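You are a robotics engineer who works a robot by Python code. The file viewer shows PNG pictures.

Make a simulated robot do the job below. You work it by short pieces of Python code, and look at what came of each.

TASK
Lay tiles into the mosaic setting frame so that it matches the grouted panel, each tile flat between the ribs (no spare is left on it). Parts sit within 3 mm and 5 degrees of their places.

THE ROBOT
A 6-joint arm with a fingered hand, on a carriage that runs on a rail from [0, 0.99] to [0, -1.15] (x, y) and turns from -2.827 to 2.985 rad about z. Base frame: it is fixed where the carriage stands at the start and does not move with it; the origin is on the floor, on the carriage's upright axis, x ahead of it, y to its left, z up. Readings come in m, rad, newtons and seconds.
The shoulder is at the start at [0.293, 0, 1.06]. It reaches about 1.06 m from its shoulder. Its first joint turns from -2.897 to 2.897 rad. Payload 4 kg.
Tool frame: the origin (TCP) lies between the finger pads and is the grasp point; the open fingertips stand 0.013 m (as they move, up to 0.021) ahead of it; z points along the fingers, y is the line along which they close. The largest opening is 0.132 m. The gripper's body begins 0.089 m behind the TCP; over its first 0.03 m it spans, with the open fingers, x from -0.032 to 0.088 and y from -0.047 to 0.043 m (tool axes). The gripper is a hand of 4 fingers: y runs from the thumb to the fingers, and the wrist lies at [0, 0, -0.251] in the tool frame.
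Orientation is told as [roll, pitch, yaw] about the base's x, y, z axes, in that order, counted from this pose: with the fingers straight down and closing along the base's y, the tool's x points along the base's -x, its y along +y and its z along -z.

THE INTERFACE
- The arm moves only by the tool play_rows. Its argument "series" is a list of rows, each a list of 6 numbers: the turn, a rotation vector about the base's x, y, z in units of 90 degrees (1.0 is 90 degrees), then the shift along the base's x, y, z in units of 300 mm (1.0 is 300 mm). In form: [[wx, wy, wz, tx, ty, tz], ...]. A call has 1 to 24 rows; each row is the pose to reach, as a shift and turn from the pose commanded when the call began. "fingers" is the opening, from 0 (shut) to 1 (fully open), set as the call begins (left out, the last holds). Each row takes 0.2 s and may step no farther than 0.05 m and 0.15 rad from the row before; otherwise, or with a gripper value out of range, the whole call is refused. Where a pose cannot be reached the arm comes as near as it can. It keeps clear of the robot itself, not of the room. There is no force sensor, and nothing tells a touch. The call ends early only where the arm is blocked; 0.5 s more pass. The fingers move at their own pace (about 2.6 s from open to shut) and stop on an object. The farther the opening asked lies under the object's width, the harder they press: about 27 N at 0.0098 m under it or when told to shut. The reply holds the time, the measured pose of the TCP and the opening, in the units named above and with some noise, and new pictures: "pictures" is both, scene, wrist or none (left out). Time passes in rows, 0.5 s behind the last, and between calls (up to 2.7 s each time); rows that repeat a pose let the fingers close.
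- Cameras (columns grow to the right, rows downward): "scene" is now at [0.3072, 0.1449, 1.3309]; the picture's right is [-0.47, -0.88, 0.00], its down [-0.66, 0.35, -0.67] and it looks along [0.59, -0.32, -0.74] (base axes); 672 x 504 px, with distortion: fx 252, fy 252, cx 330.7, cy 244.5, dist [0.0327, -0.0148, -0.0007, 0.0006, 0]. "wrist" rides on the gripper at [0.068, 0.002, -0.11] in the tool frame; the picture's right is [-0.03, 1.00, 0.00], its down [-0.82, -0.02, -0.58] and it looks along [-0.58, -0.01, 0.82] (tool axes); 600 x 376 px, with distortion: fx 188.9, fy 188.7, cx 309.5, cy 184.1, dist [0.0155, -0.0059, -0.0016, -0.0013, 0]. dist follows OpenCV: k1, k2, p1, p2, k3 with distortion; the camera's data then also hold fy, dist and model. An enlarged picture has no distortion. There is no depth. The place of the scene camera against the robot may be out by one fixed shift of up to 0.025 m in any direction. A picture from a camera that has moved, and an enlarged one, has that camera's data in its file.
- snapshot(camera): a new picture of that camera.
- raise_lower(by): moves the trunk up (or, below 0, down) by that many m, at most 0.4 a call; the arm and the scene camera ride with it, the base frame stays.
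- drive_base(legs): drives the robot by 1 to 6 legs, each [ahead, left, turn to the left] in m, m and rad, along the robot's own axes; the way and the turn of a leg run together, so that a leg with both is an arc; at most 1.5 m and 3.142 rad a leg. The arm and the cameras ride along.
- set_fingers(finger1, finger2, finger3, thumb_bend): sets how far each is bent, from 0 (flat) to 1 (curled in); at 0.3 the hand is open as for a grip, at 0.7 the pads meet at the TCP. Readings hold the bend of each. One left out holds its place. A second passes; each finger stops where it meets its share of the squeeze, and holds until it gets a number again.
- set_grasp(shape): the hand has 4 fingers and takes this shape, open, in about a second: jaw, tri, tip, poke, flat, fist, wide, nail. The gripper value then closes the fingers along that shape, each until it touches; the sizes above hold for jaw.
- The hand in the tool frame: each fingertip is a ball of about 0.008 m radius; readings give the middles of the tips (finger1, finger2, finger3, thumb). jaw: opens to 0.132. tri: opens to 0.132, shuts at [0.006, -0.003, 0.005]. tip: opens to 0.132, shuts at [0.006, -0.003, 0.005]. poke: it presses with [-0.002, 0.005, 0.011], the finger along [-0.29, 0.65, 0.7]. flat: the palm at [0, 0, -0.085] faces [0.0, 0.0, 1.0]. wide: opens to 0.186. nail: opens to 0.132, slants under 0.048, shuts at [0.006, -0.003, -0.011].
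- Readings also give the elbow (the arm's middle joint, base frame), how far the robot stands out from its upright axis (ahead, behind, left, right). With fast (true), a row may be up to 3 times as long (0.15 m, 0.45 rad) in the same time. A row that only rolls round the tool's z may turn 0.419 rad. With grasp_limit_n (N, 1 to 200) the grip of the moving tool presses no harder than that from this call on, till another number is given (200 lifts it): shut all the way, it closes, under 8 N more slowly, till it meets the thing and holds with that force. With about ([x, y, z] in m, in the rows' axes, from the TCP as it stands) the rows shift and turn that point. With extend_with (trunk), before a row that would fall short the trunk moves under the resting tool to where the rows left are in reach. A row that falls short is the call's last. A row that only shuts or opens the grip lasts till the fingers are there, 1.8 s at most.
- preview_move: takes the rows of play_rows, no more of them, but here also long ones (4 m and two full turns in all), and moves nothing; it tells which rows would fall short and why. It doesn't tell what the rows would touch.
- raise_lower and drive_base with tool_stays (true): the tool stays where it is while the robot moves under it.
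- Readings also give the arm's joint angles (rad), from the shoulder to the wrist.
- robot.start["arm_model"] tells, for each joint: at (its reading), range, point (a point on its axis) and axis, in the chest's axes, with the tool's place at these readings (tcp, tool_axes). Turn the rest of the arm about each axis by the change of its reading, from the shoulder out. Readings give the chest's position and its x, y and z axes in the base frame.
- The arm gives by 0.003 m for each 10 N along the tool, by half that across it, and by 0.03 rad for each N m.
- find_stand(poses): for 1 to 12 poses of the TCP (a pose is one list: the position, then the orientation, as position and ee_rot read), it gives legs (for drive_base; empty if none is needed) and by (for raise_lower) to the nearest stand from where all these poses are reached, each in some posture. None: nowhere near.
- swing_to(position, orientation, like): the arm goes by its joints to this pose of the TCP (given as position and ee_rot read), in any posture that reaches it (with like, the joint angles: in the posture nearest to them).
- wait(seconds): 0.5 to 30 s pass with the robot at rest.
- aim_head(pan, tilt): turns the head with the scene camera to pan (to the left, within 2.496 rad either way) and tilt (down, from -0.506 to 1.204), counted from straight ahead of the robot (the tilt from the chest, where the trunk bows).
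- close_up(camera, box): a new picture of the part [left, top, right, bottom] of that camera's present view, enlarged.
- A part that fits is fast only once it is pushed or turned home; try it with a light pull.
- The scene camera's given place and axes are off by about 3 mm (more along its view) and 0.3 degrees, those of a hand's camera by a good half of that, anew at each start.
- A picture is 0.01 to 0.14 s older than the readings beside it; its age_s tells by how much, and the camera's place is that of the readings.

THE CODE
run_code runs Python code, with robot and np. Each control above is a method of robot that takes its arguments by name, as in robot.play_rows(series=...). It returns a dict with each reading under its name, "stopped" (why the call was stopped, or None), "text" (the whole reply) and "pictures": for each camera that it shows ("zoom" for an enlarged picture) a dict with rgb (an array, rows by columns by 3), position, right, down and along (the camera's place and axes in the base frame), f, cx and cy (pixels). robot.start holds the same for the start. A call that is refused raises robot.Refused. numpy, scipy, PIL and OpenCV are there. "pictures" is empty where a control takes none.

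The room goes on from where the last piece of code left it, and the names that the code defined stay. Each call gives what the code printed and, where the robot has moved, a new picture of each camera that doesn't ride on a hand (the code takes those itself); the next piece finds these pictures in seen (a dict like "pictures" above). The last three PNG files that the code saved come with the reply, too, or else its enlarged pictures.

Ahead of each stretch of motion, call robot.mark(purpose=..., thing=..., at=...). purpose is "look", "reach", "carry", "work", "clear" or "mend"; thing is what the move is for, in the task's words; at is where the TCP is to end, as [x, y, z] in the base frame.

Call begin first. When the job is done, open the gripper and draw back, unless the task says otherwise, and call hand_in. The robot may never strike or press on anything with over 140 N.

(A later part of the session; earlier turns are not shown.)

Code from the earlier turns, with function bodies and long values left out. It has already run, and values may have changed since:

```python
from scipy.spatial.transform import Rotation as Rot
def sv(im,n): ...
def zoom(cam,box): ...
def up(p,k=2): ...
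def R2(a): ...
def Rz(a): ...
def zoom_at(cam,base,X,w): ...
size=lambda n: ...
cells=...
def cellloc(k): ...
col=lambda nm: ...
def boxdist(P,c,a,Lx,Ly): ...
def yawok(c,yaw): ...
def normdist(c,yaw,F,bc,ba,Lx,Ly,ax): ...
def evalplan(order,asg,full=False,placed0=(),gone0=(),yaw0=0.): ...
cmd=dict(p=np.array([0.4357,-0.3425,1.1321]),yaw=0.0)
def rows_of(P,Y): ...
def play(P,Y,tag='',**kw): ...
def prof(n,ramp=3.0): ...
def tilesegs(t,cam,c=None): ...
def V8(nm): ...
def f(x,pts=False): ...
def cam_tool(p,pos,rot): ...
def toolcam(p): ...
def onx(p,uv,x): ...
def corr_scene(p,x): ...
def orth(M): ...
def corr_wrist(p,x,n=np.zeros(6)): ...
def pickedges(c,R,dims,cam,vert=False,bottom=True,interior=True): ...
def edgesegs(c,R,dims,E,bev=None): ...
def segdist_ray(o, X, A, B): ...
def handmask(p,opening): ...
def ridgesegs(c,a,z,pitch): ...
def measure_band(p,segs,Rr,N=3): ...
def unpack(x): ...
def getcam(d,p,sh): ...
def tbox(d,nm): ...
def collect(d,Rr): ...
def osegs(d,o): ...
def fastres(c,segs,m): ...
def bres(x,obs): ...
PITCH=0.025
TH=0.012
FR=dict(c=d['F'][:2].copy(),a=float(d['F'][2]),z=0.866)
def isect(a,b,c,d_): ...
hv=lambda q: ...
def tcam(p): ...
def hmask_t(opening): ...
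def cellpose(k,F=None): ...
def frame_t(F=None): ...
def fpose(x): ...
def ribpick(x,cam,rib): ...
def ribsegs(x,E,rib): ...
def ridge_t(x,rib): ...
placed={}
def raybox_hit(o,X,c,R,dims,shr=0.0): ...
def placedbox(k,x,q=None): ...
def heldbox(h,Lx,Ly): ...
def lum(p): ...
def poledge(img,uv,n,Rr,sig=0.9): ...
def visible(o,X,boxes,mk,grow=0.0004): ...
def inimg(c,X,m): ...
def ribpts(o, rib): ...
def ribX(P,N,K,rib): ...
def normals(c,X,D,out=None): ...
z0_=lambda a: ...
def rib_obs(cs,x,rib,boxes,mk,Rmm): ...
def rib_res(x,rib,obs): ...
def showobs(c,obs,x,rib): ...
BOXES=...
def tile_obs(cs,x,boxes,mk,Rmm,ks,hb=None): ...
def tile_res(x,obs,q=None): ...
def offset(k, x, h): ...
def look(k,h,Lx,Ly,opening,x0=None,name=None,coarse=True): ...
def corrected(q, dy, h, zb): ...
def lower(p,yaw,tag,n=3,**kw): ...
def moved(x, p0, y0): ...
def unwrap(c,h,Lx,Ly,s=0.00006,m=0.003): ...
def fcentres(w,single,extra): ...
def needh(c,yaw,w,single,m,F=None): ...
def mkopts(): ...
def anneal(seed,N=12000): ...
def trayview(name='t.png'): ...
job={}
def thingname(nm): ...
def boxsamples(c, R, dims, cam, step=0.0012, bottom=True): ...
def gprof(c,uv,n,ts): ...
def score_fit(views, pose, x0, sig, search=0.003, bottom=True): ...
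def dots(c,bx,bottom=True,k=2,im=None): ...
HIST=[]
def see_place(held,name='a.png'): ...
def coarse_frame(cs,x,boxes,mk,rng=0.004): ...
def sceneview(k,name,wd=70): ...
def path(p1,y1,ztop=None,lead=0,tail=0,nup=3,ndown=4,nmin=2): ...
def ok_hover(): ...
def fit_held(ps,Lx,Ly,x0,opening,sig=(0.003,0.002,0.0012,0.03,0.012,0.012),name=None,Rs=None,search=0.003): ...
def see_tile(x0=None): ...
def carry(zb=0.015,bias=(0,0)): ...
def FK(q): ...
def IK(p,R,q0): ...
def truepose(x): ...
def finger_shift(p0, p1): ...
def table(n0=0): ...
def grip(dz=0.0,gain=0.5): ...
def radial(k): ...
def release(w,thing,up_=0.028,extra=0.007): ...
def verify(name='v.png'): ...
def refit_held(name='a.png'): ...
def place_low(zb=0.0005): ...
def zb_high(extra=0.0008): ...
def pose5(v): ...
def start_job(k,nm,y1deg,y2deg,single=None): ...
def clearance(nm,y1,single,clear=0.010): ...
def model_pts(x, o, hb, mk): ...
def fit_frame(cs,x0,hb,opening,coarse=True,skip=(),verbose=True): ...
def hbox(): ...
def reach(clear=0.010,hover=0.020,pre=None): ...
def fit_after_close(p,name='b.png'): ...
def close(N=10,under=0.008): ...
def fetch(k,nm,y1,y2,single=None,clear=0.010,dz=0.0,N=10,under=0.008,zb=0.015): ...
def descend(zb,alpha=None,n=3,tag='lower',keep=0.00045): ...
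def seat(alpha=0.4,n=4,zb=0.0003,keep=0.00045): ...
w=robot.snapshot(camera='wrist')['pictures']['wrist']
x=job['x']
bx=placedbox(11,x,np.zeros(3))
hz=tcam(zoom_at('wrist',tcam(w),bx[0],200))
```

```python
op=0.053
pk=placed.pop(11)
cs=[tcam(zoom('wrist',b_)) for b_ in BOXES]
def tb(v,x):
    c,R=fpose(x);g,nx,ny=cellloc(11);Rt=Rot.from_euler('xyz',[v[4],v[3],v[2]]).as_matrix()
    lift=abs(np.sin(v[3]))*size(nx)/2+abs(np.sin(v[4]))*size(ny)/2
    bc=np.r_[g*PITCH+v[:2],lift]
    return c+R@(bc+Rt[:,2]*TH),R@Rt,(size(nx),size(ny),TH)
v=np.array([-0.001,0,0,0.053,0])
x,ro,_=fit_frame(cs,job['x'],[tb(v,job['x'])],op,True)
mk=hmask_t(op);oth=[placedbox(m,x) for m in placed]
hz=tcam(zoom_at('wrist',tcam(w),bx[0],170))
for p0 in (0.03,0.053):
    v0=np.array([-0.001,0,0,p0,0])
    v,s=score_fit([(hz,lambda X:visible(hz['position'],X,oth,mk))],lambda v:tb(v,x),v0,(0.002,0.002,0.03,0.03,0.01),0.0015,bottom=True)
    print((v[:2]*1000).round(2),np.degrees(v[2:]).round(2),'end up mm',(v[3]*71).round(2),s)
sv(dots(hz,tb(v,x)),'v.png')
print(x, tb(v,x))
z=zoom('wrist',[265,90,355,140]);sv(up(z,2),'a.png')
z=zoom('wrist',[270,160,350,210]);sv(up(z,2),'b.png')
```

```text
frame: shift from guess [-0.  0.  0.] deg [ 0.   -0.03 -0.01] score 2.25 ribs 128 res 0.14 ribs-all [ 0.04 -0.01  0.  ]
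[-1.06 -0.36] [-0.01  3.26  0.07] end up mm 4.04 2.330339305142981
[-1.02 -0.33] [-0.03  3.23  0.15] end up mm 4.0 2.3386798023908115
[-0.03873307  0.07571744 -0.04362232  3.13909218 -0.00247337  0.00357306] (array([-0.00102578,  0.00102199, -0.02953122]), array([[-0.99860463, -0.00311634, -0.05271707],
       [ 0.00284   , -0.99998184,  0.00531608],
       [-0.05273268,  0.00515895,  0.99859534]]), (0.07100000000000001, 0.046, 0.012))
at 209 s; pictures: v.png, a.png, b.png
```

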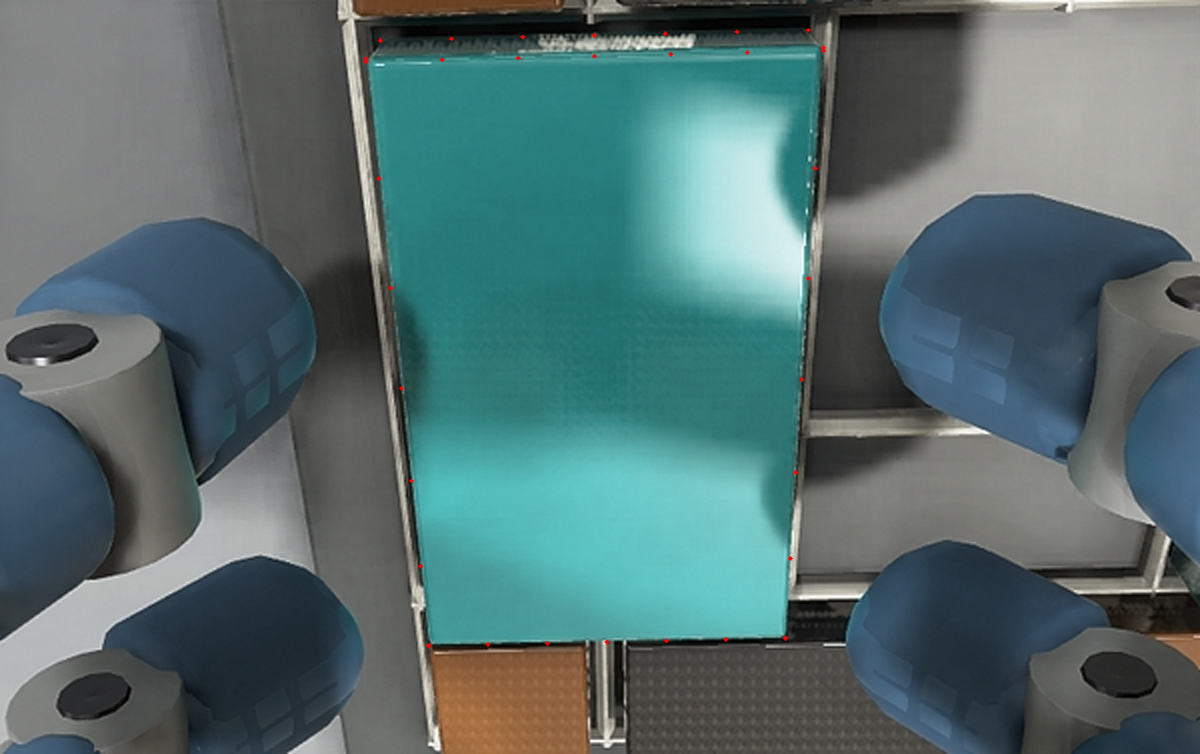

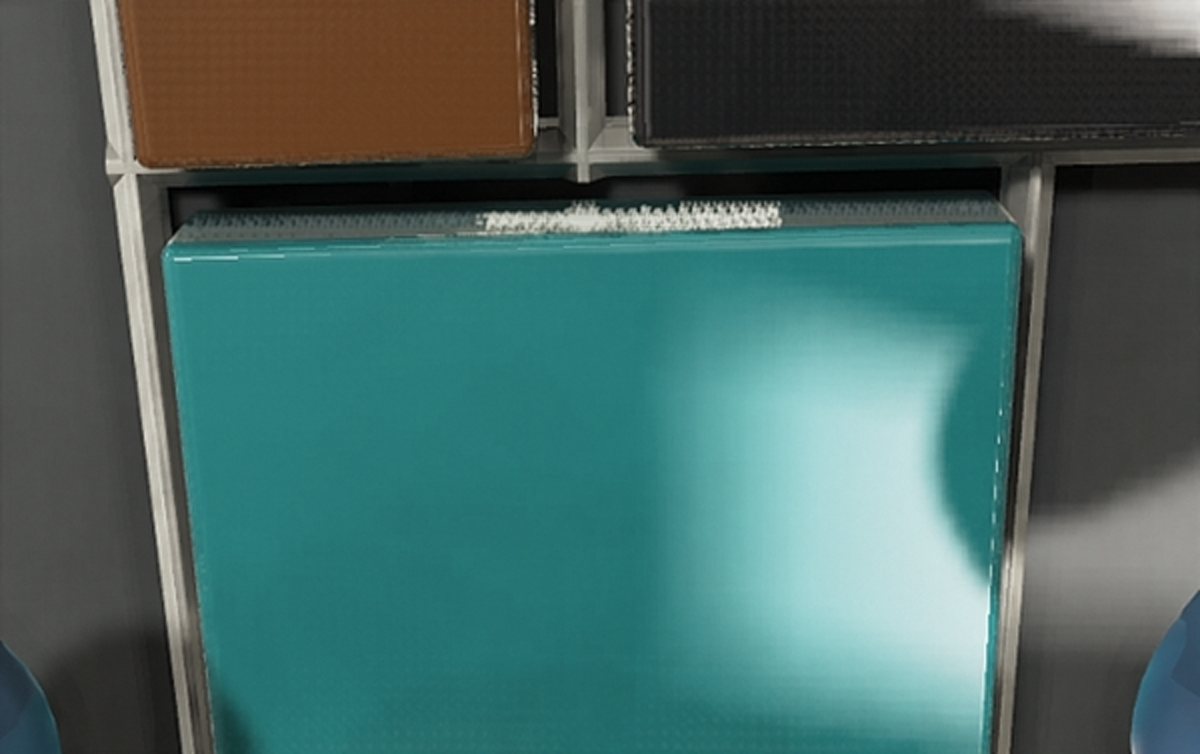

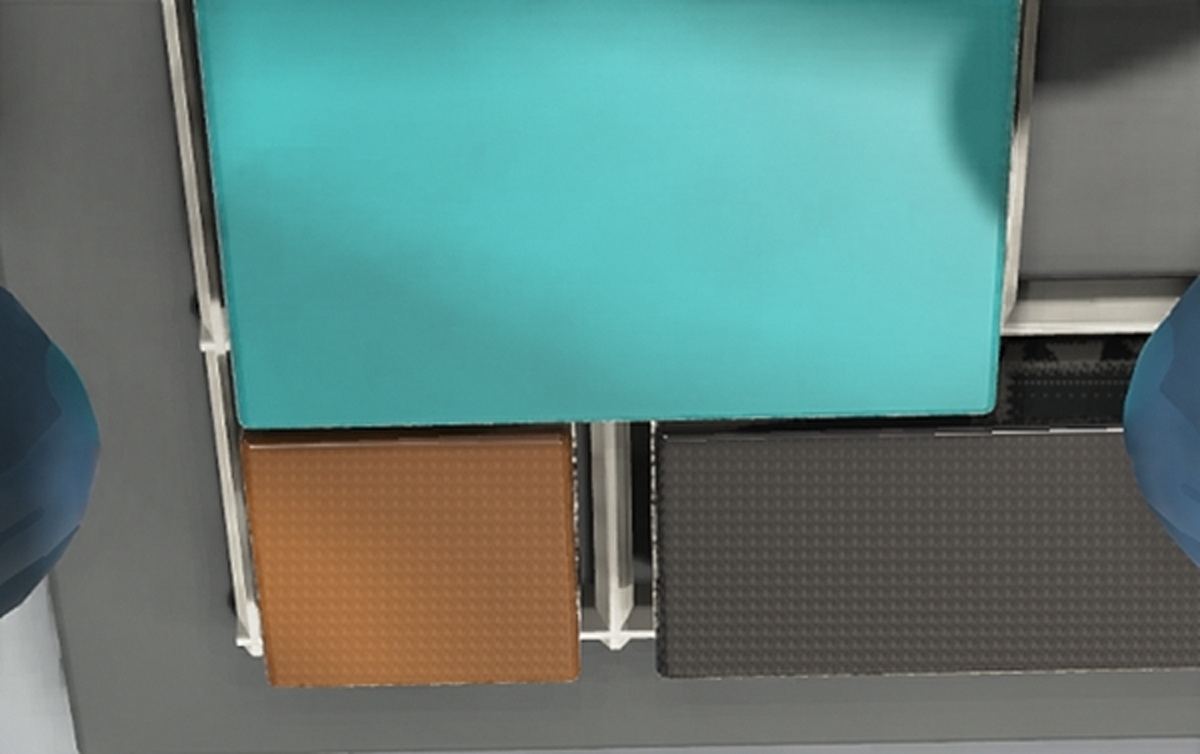

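```python
job.update(x=x,pose=(cmd['p'].copy(),cmd['yaw']));V11=v.copy()
p=cmd['p']-[0,0,0.0253]
robot.mark(purpose='mend',thing=job['thing'],at=[float(a) for a in p])
r=lower(p,cmd['yaw'],'mend down',n=3)
def meas11(v0,op):
    cs=[tcam(zoom('wrist',b_)) for b_ in BOXES];x0=moved(job['x'],*job['pose'])
    x,ro,_=fit_frame(cs,x0,[tb(v0,x0)],op,True);job.update(x=x,pose=(cmd['p'].copy(),cmd['yaw']))
    mk=hmask_t(op);oth=[placedbox(m,x) for m in placed if m!=11];hz=tcam(zoom('wrist',hbox()))
    v,s=score_fit([(hz,lambda X:visible(hz['position'],X,oth,mk))],lambda v:tb(v,x),v0,(0.002,0.002,0.03,0.03,0.01),0.0015,bottom=True)
    print('tile',(v[:2]*1000).round(2),np.degrees(v[2:]).round(2),'end up mm',(v[3]*71).round(2),round(s,2),'in hand',(tb(v,x)[0]*1000).round(2))
    sv(dots(hz,tb(v,x)),'a.png');return v
v=meas11(V11,0.053);sceneview(11,'s.png',60)
```

```text
mend down t 210.4 n 3 err mm [ 0.7  0.2 -0.4] rot [ 0.001 -0.001] 0.007 open 0.0528 stop None
frame: shift from guess [ 0.8 -0.4  1.3] deg [-0.    0.04  0.04] score 2.2 ribs 77 res 0.13 ribs-all [0.   0.01 0.08]
tile [-1.07 -0.32] [0.23 3.02 0.33] end up mm 3.75 2.29 in hand [-0.09  0.59 -3.07]
at 210 s; pictures: scene, a.png, s.png
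```

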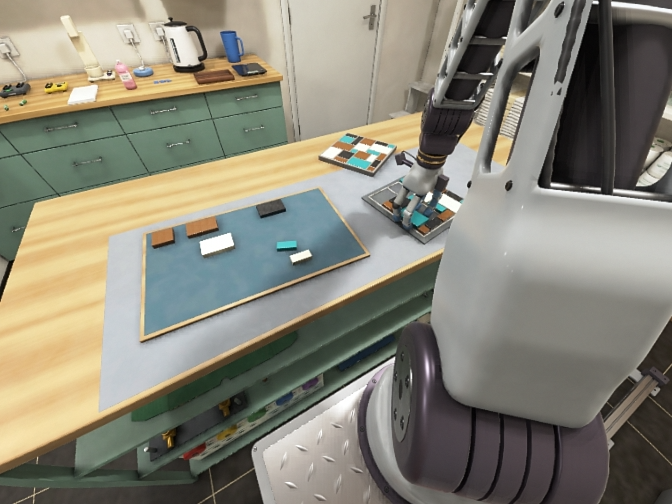

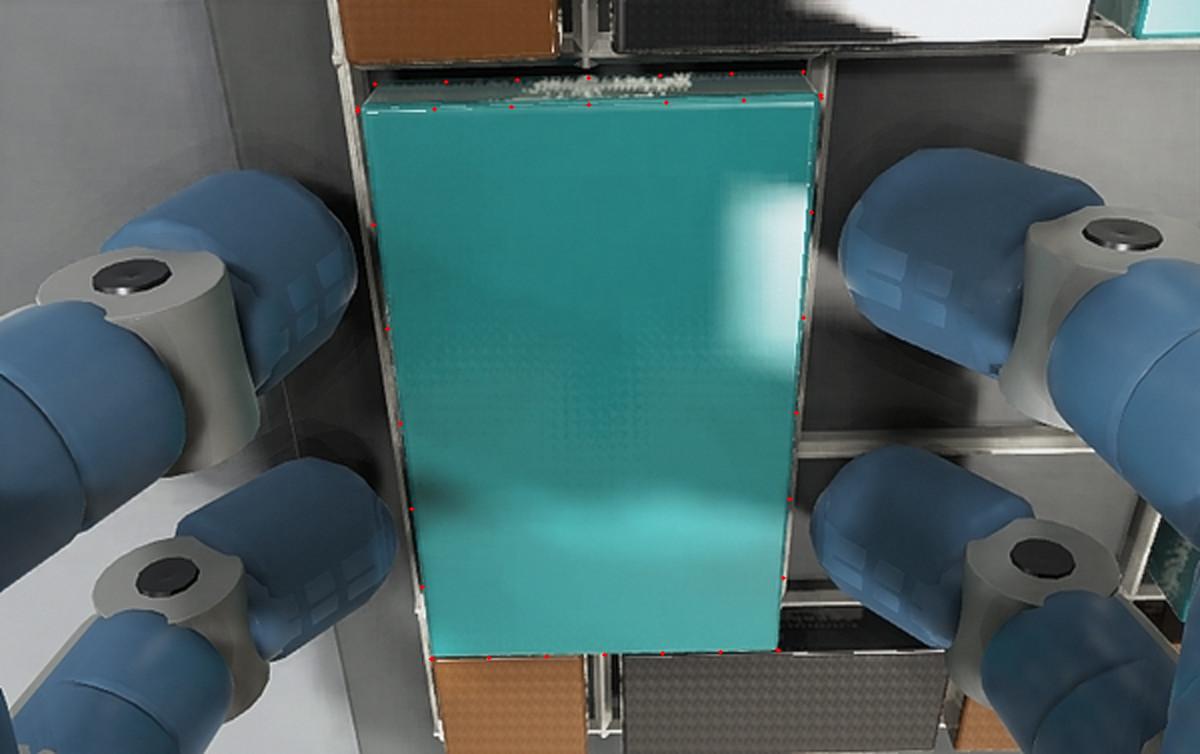

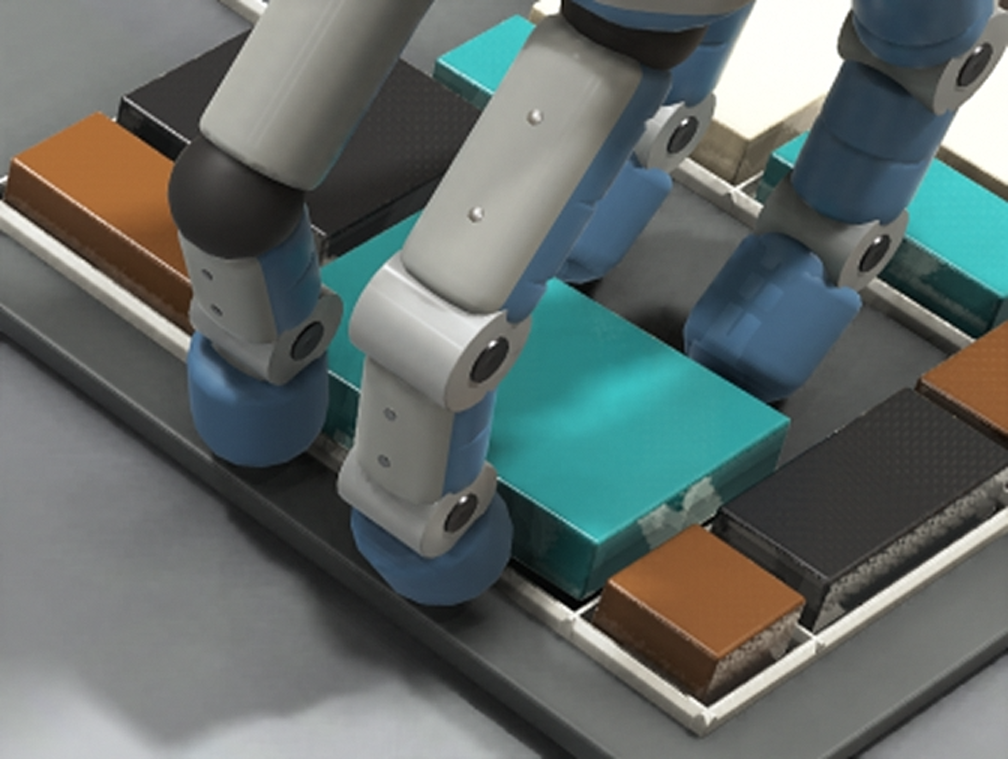

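```python
r=play([cmd['p']],[cmd['yaw']],'mend close',fingers=(job['w']-0.008)/0.132,grasp_limit_n=8)
v=meas11(v,0.0425)
if abs(v[0]+0.001)<0.0006 and abs(v[1])<0.0008:
    d=R2(FR['a'])@np.array([-v[0]+0.0000,-0.3*v[1]])
    p=cmd['p']+np.r_[d,0.0003]
    r=lower(p,cmd['yaw'],'mend shift',n=1)
    v=meas11(np.r_[0,v[1:]],0.0425)
sceneview(11,'s.png',60)
```

```text
mend close t 211.5 n 1 err mm [ 0.6  0.2 -0.7] rot [ 0.001 -0.001] 0.007 open 0.0428 stop None
frame: shift from guess [-0.2  0.3  0. ] deg [-0.01  0.01  0.01] score 2.25 ribs 76 res 0.14 ribs-all [ 0.01 -0.01  0.1 ]
tile [-1.19 -0.35] [0.14 3.65 0.43] end up mm 4.53 2.29 in hand [-0.29  0.96 -2.62]
mend shift t 212.0 n 1 err mm [-0.   0.1 -1. ] rot [ 0.    -0.004] 0.003 open 0.0428 stop None
frame: shift from guess [-0.9 -0.1  0.3] deg [ 0.    0.01 -0.  ] score 2.23 ribs 74 res 0.12 ribs-all [-0.    0.    0.11]
tile [-0.63 -0.33] [0.53 3.86 0.31] end up mm 4.79 2.28 in hand [-0.56  0.9  -2.56]
at 212 s; pictures: scene, a.png, s.png
```

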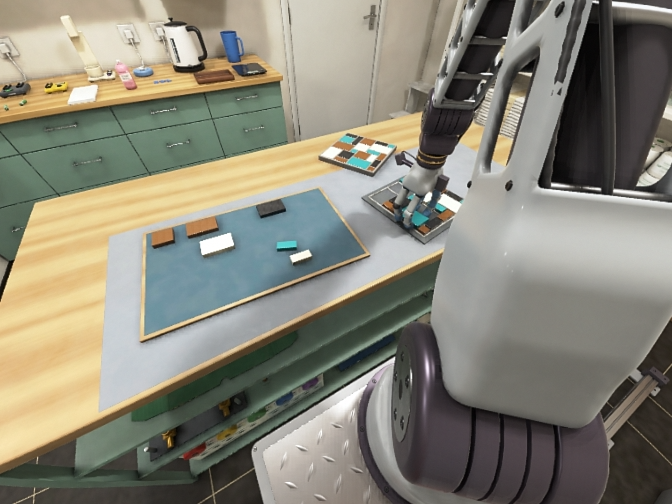

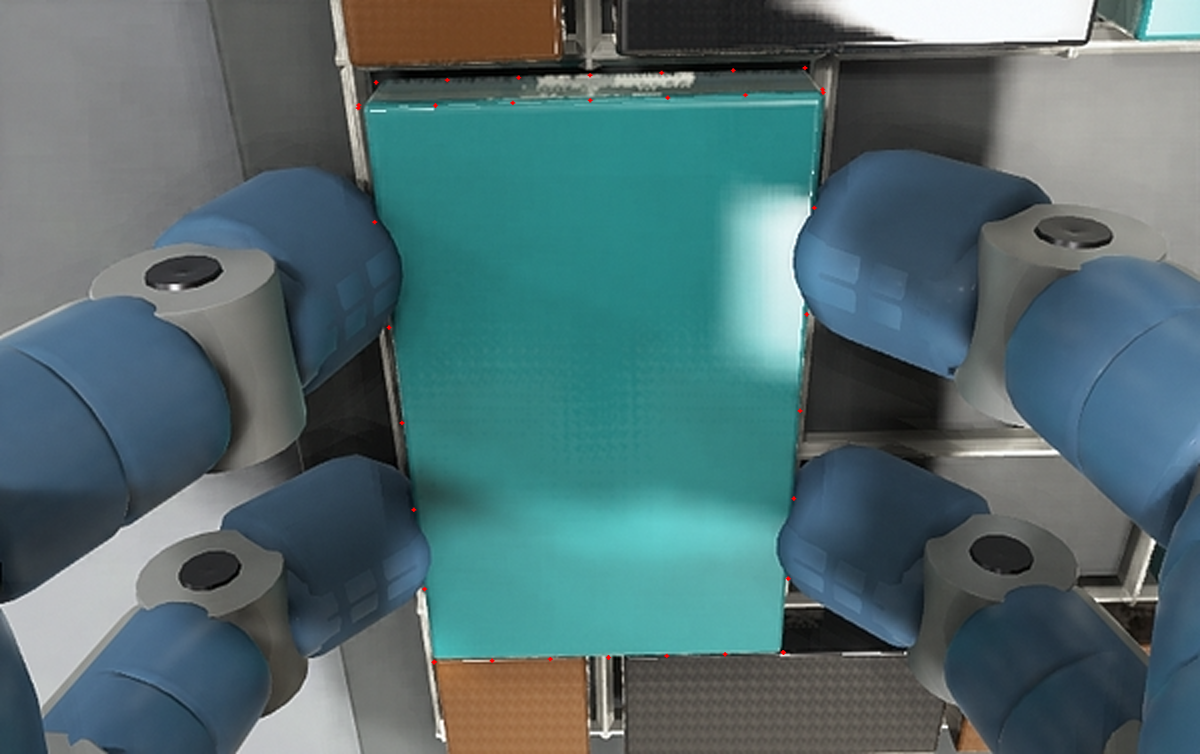

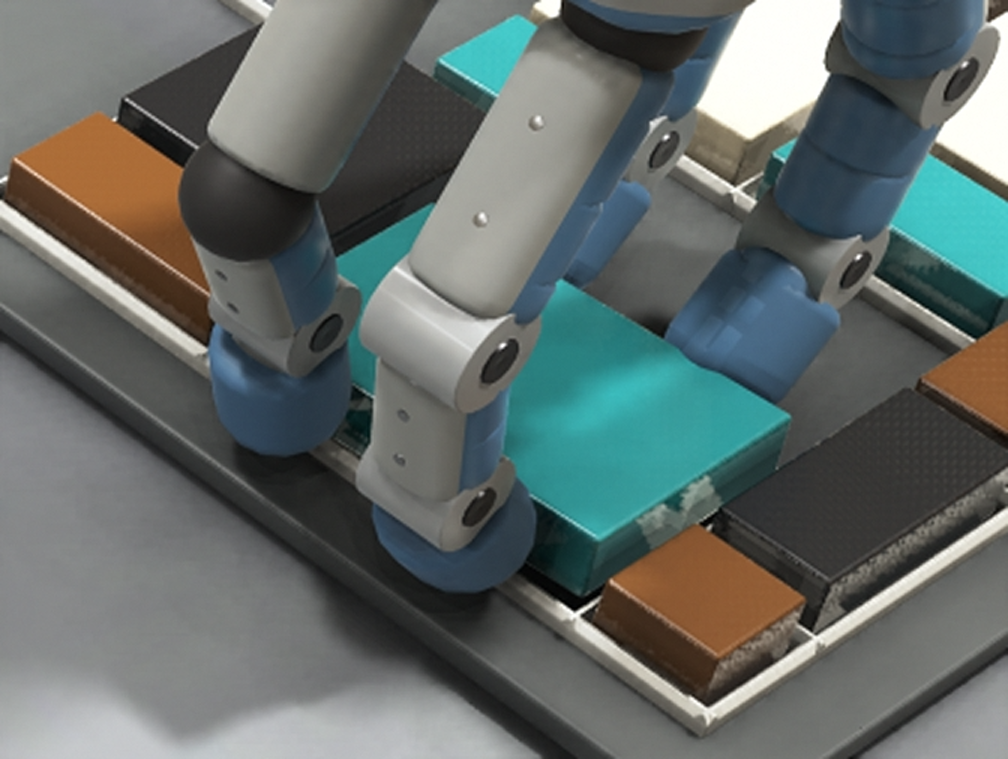

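```python
d=R2(FR['a'])@np.array([0.0008,0.0001])
r=lower(cmd['p']+np.r_[d,0.0003],cmd['yaw'],'mend shift',n=1)
v=meas11(np.r_[0,v[1:]],0.0425)
z=zoom('wrist',[265,105,355,150]);sv(up(z,2),'b.png')
```

```text
mend shift t 212.5 n 1 err mm [ 0.  -2.2 -2.4] rot [ 0.001 -0.004] 0.008 open 0.0428 stop None
frame: shift from guess [ 0.2  0.3 -0.5] deg [0.1  0.01 0.04] score 2.2 ribs 73 res 0.13 ribs-all [0.01 0.02 0.09]
tile [1.05 0.17] [-0.16  5.19  0.53] end up mm 6.43 2.24 in hand [-1.35  0.92 -2.53]
at 212 s; pictures: scene, a.png, b.png
```

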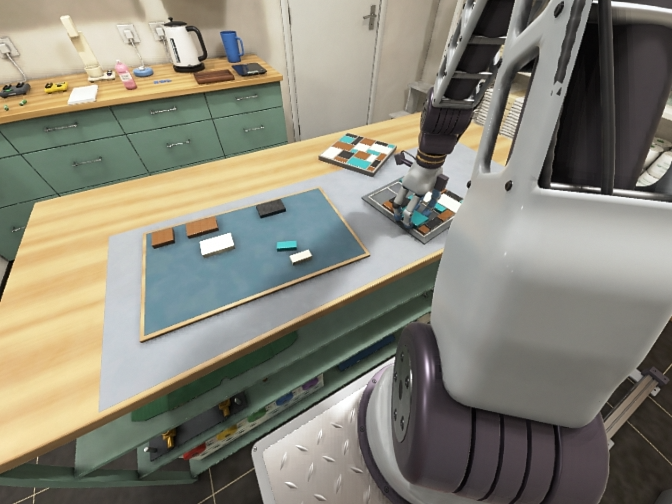

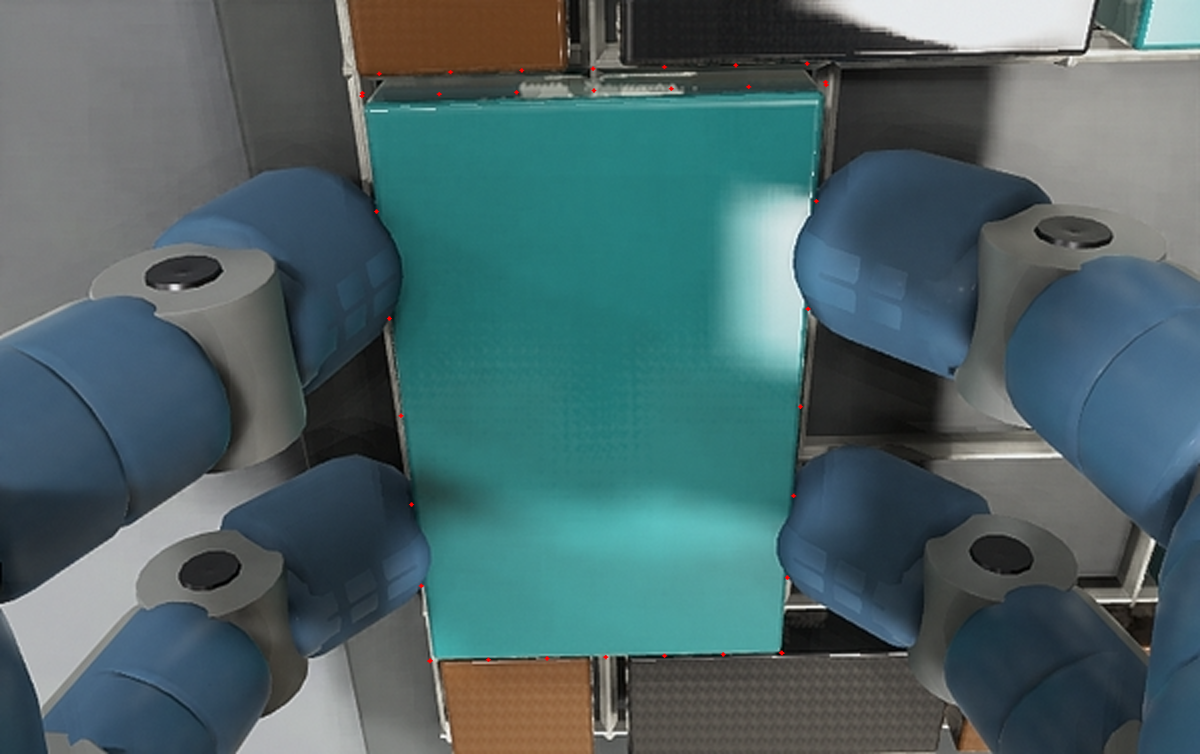

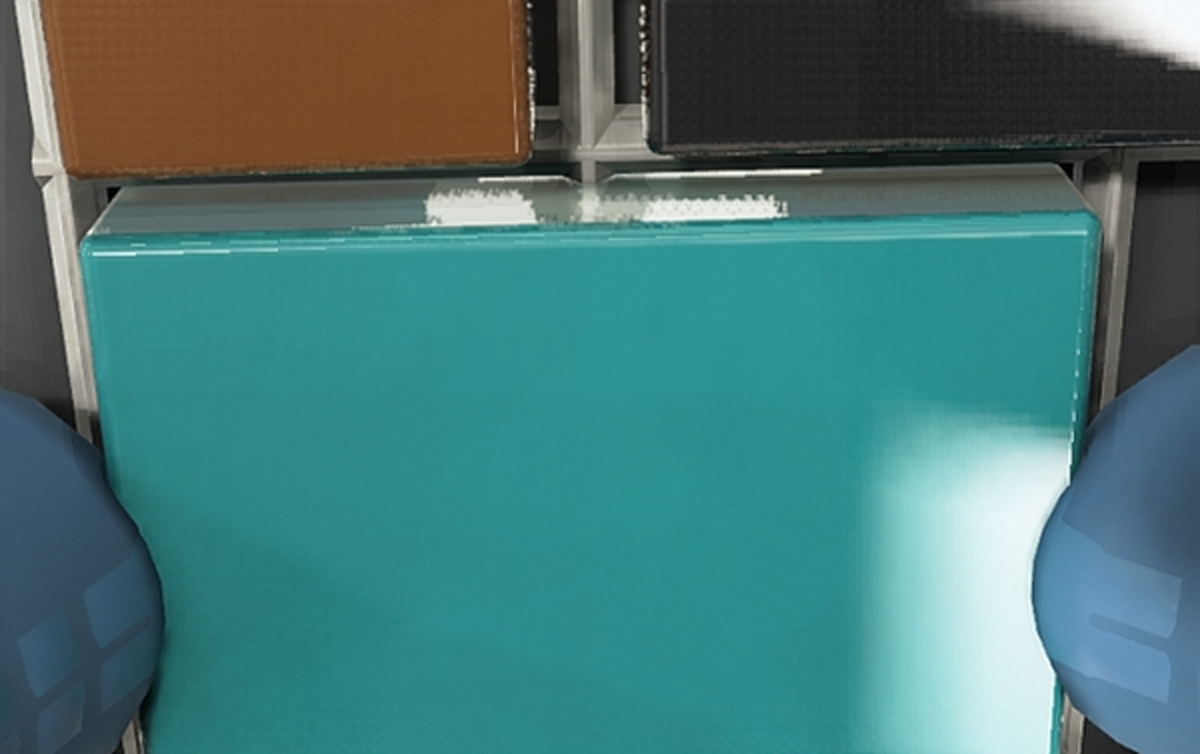

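```python
job['op']=0.0425
h0=np.array([-0.0003,0.00096,-0.0026,0.002,0,-0.06])
hz=zoom('wrist',hbox())
job['h']=fit_held([hz],job['l'],job['w'],h0,job['op'],sig=(0.001,0.001,0.0006,0.02,0.008,0.015),search=0.001,name='a.png')
q,dy,t=offset(11,job['x'],job['h'])
```

```text
held mm [-0.72  0.66 -1.84] deg [-0.2  -0.04 -2.42] score 2.32
offset in frame axes mm [0.94 0.32 4.08] yaw -0.15 tilt [2.71 0.02]
at 212 s; pictures: a.png
```

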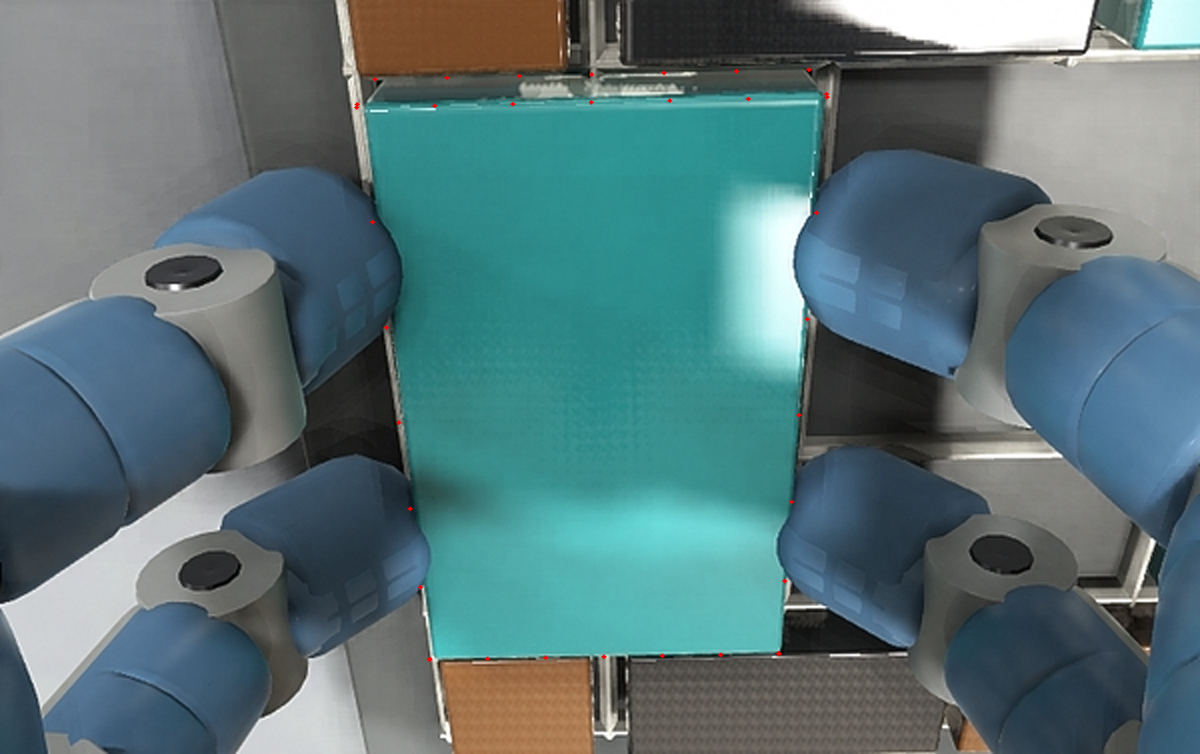

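```python
release(job['w'],job['thing'],up_=0.025);verify()
```

```text
release t 214.6 n 4 err mm [ 0.  -0.6  0.1] rot [ 0.001 -0.002] 0.008 open 0.0529 stop None
frame: shift from guess [ 0.5 -0.1 -0.9] deg [-0.1  -0.01 -0.1 ] score 2.25 ribs 119 res 0.12 ribs-all [ 0.05 -0.01  0.08]
cell 11 tile at mm [0.35 0.  ] deg -0.01 score 2.28
at 215 s; pictures: scene, v.png, s.png
```

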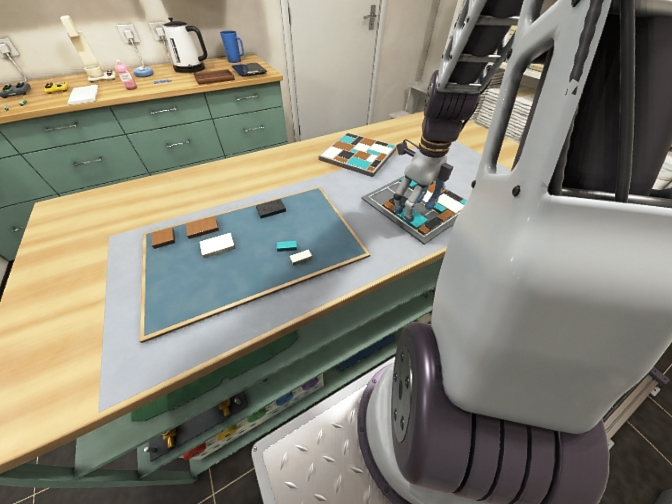

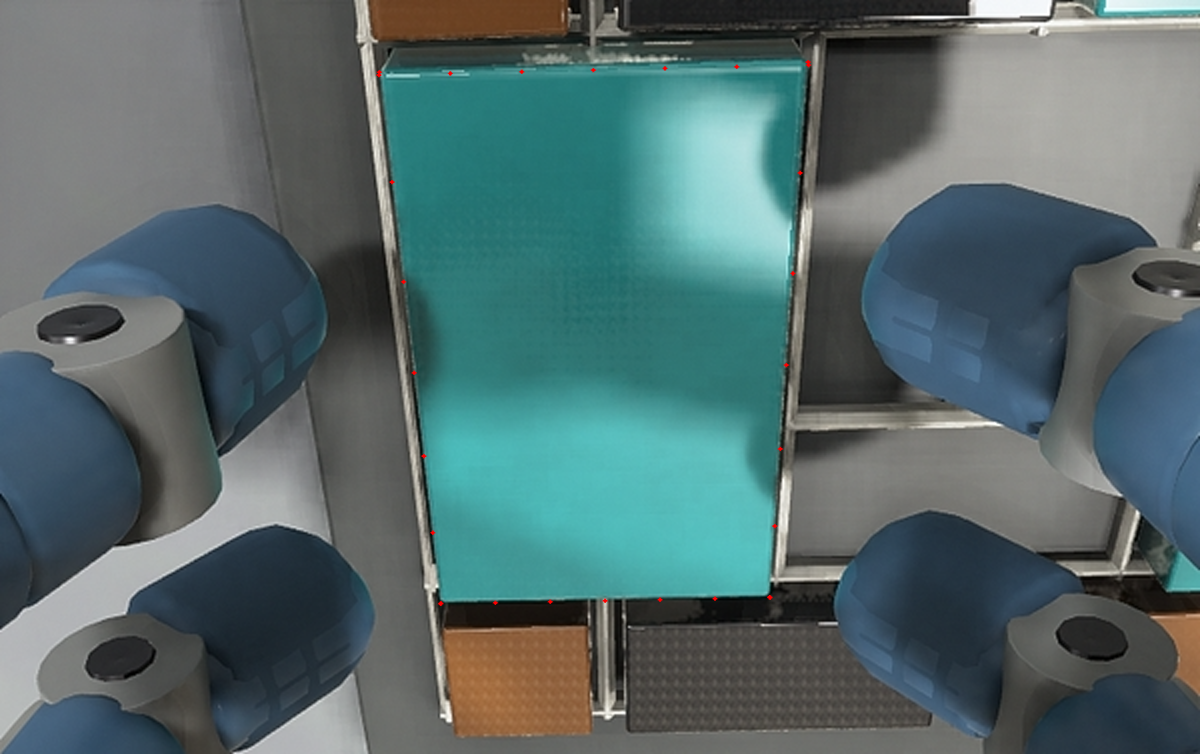

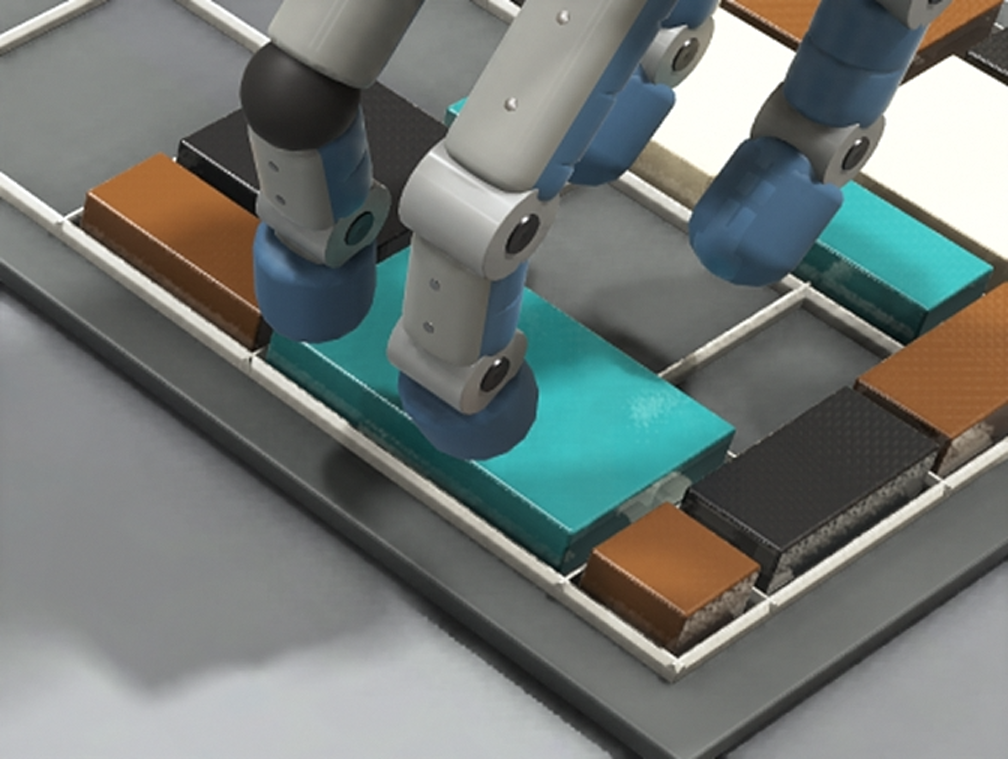

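```python
BIAS={1:np.array([0.0004,0.]),13:np.array([0.0004,0.]),2:np.array([0.0004,0.]),12:np.array([-0.00035,0.00035])}
_offset0=offset
def offset(k,x,h):
    q,dy,t=_offset0(k,x,h);q=q.copy();q[:2]-=BIAS.get(k,0);print('   against the aim',(q[:2]*1000).round(2));return q,dy,t
ok=fetch(1,'W23a',-183,-171,dz=-0.0005,N=12);print(ok)
```

```text
reach t 217.8 n 14 err mm [ 1.8 -0.9  0.2] rot [0.    0.003] -0.003 open 0.079 stop None
held mm [ -0.57   1.24 -24.65] deg [-0.02 -0.01 -0.04] score 2.46
down t 218.8 n 3 err mm [-0.3  0.7  1.2] rot [-0.001  0.005] -0.003 open 0.079 stop None
held mm [-1.85  1.93 -4.66] deg [-0.11 -0.   -0.01] score 2.48
close t 220.1 n 1 err mm [-0.4  0.5  1.2] rot [-0.001  0.005] -0.003 open 0.0654 stop None
[[0.0182, 0.0412, 0.0045], [-0.0179, 0.0407, 0.0048], [-0.0178, -0.0413, 0.0049], [0.017, -0.0403, 0.0047]]
held mm [-1.98  0.87 -4.58] deg [-0.47  0.02  0.07] score 2.36
carry t 223.9 n 17 err mm [ 0.7  0.4 -0.9] rot [0.002 0.   ] -0.002 open 0.0658 stop None
frame: shift from guess [-1.2  1.1  2.5] deg [ 0.08 -0.07 -0.21] score 2.37 ribs 126 res 0.25 ribs-all [-0.03 -0.01  0.14]
offset in frame axes mm [-1.03  0.82 12.73] yaw -0.08 tilt [-0.27  0.08]
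   against the aim [-1.43  0.82]
pads [-0.06  0.39  0.26  0.51]
slip mm [-0.03 -0.8 ] side 0.33 pitch 0.07 score 2.47
offset in frame axes mm [-1.    0.49 11.93] yaw -0.08 tilt [-0.27  0.08]
   against the aim [-1.4   0.49]
True
at 224 s; pictures: scene, h.png, b.png, a.png
```

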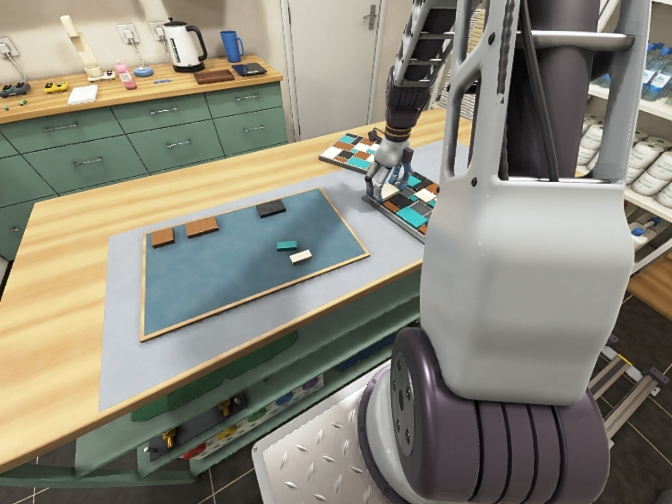

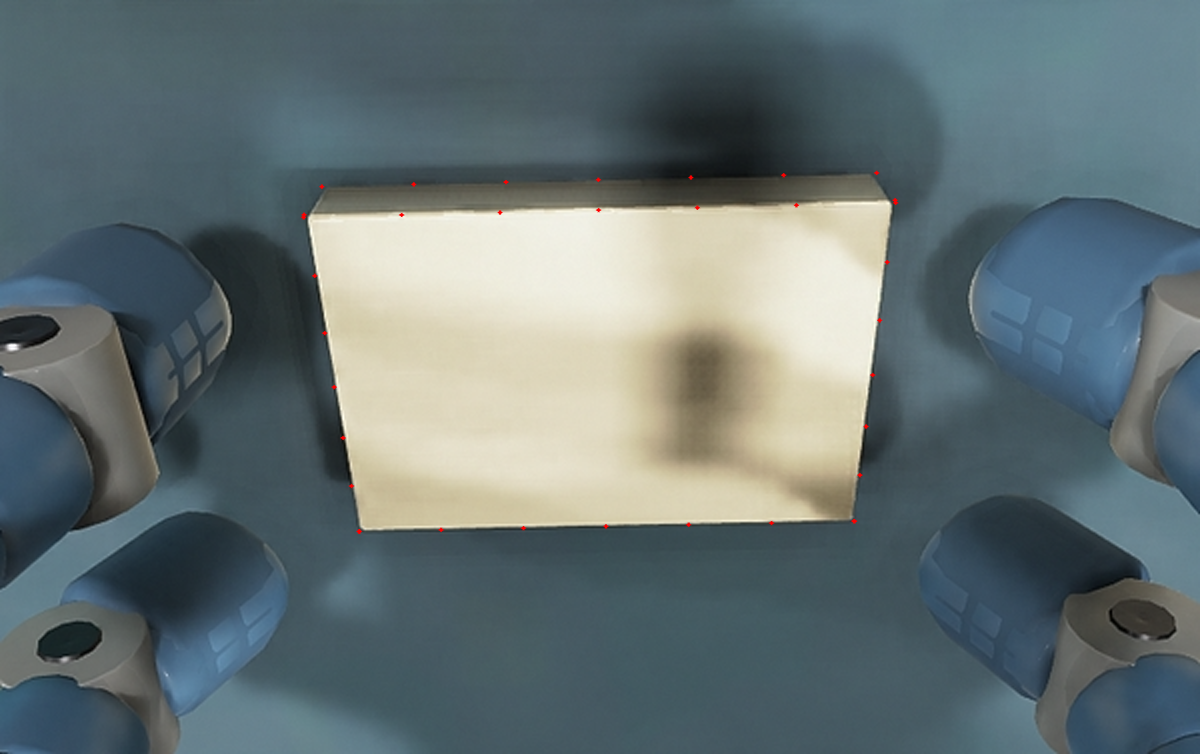

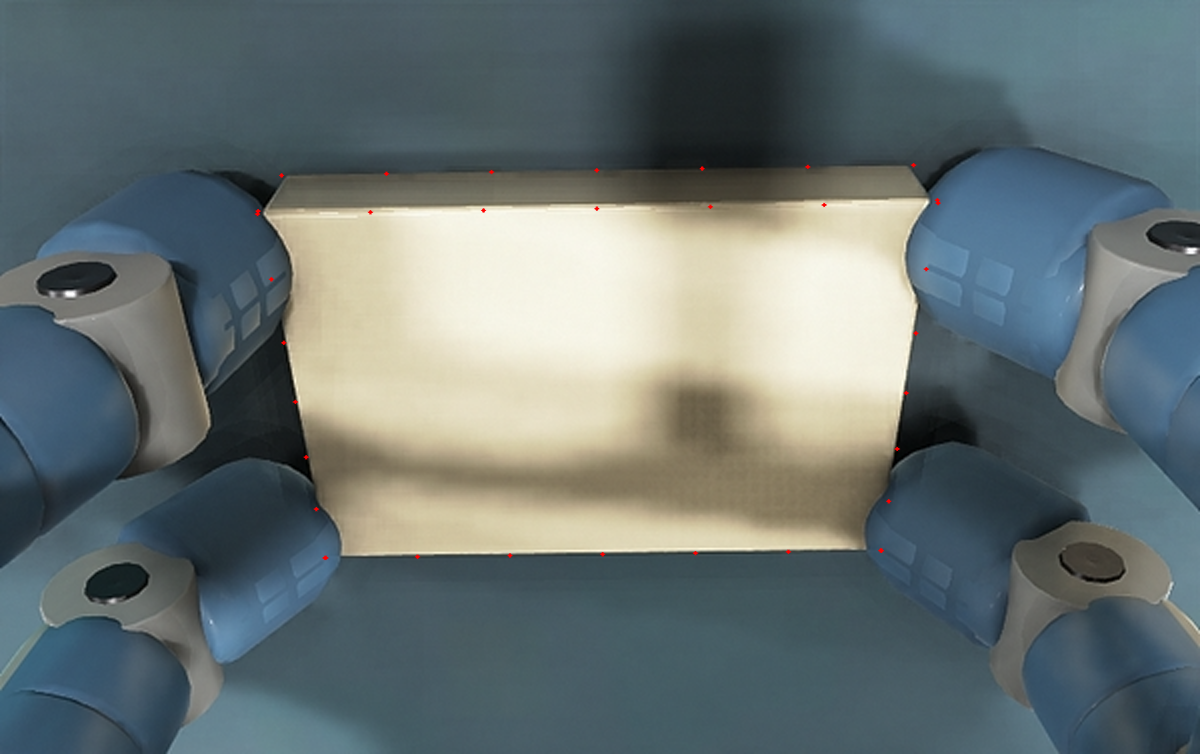

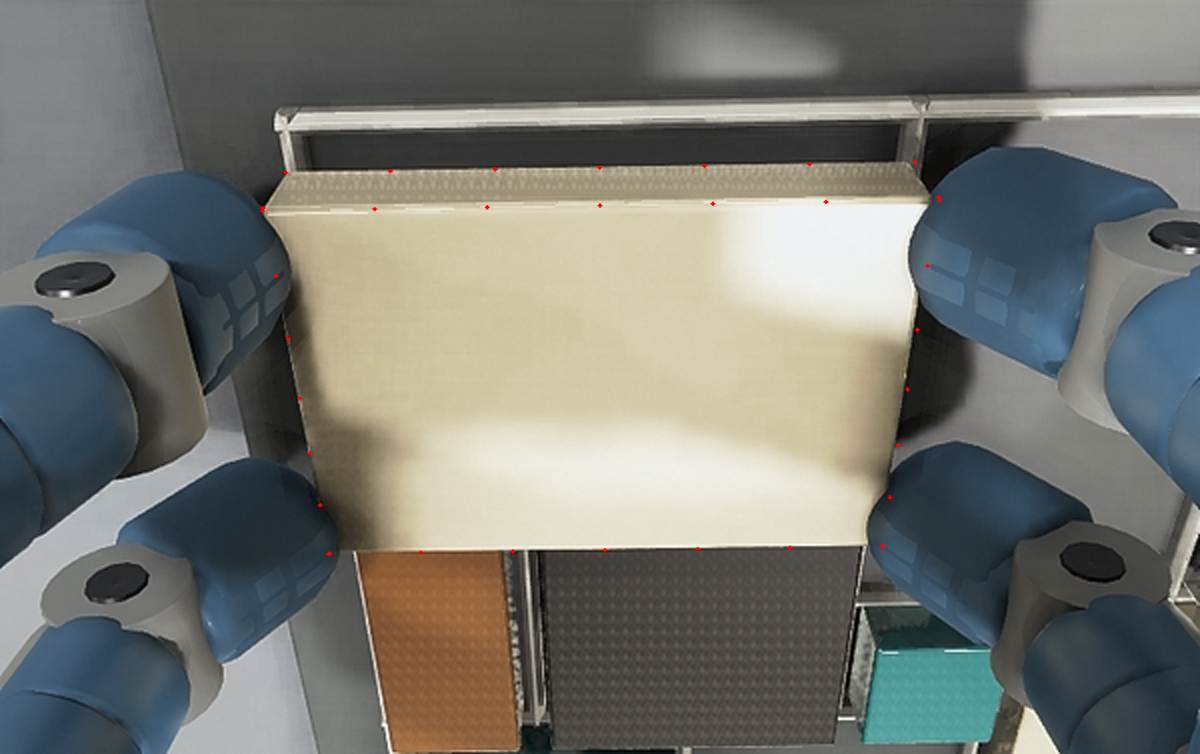

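```python
descend(0.0055);see_place(False)
```

```text
step mm [ 0.96 -0.11 -7.94] 0.0
lower t 224.8 n 3 err mm [ 1.6 -0.1 -0.5] rot [0.002 0.   ] -0.002 open 0.0658 stop None
frame: shift from guess [ 1.  -0.2 -1.2] deg [-0.02  0.04 -0.06] score 2.31 ribs 95 res 0.32 ribs-all [-0.01 -0.02  0.04]
offset in frame axes mm [0.96 0.1  5.35] yaw -0.06 tilt [-0.34  0.03]
   against the aim [0.56 0.1 ]
at 225 s; pictures: scene, a.png
```

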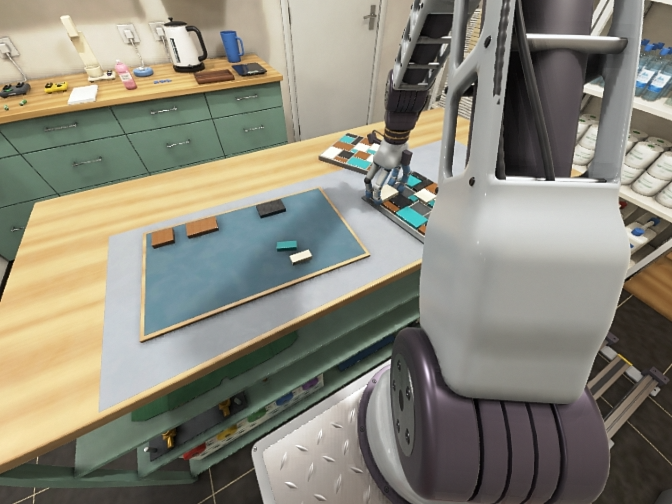

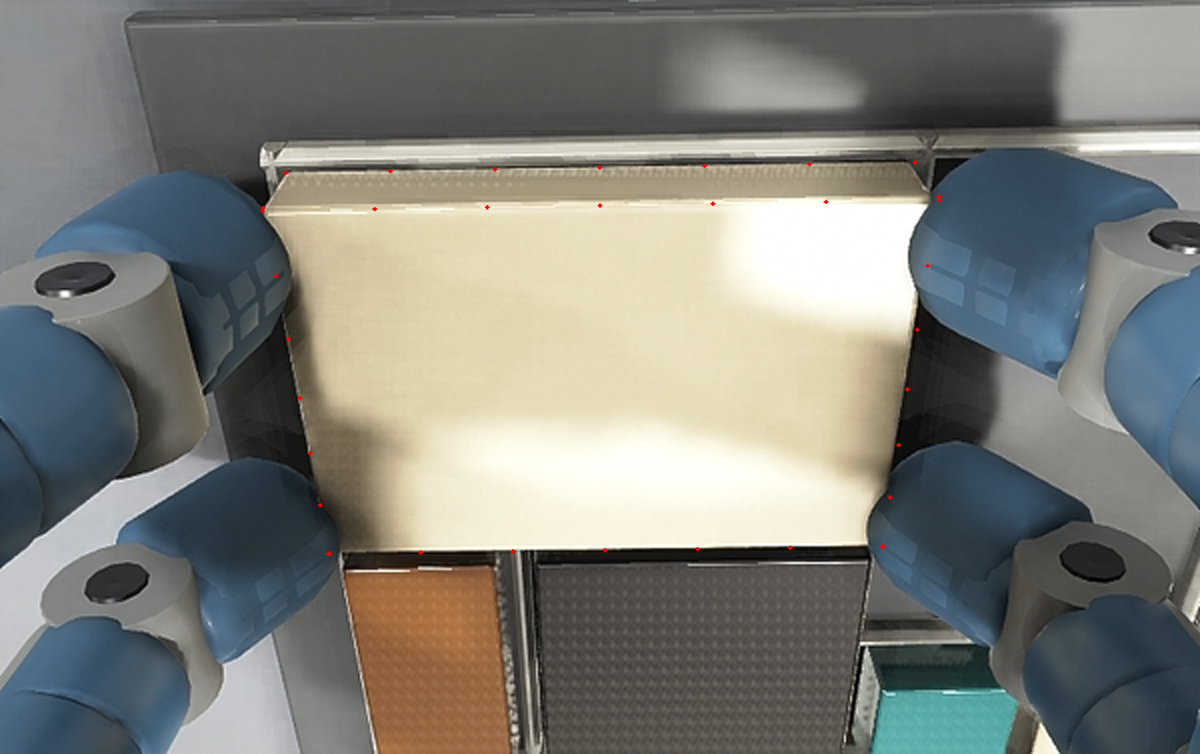

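```python
descend(0.0006,n=2,tag='seat',keep=0.0004);see_place(False);refit_held();job['off']=offset(1,job['x'],job['h'])
```

```text
step mm [-0.26 -0.05 -5.1 ] 0.0
seat t 225.5 n 2 err mm [ 1.4 -0.1  2.8] rot [0.004 0.005] 0.001 open 0.0657 stop None
frame: shift from guess [ 0.8 -0.1 -2.5] deg [ 0.09 -0.02  0.04] score 2.29 ribs 89 res 0.26 ribs-all [ 0.04 -0.01 -0.03]
offset in frame axes mm [ 1.61 -0.13  2.67] yaw -0.15 tilt [-0.3   0.05]
   against the aim [ 1.21 -0.13]
pads [-0.4   0.73  0.13  0.51]
slip mm [-0.05 -0.17] side -0.01 pitch 0.02 score 2.29
offset in frame axes mm [ 1.65 -0.12  2.51] yaw -0.15 tilt [-0.25  0.05]
   against the aim [ 1.25 -0.12]
at 225 s; pictures: scene, a.png
```

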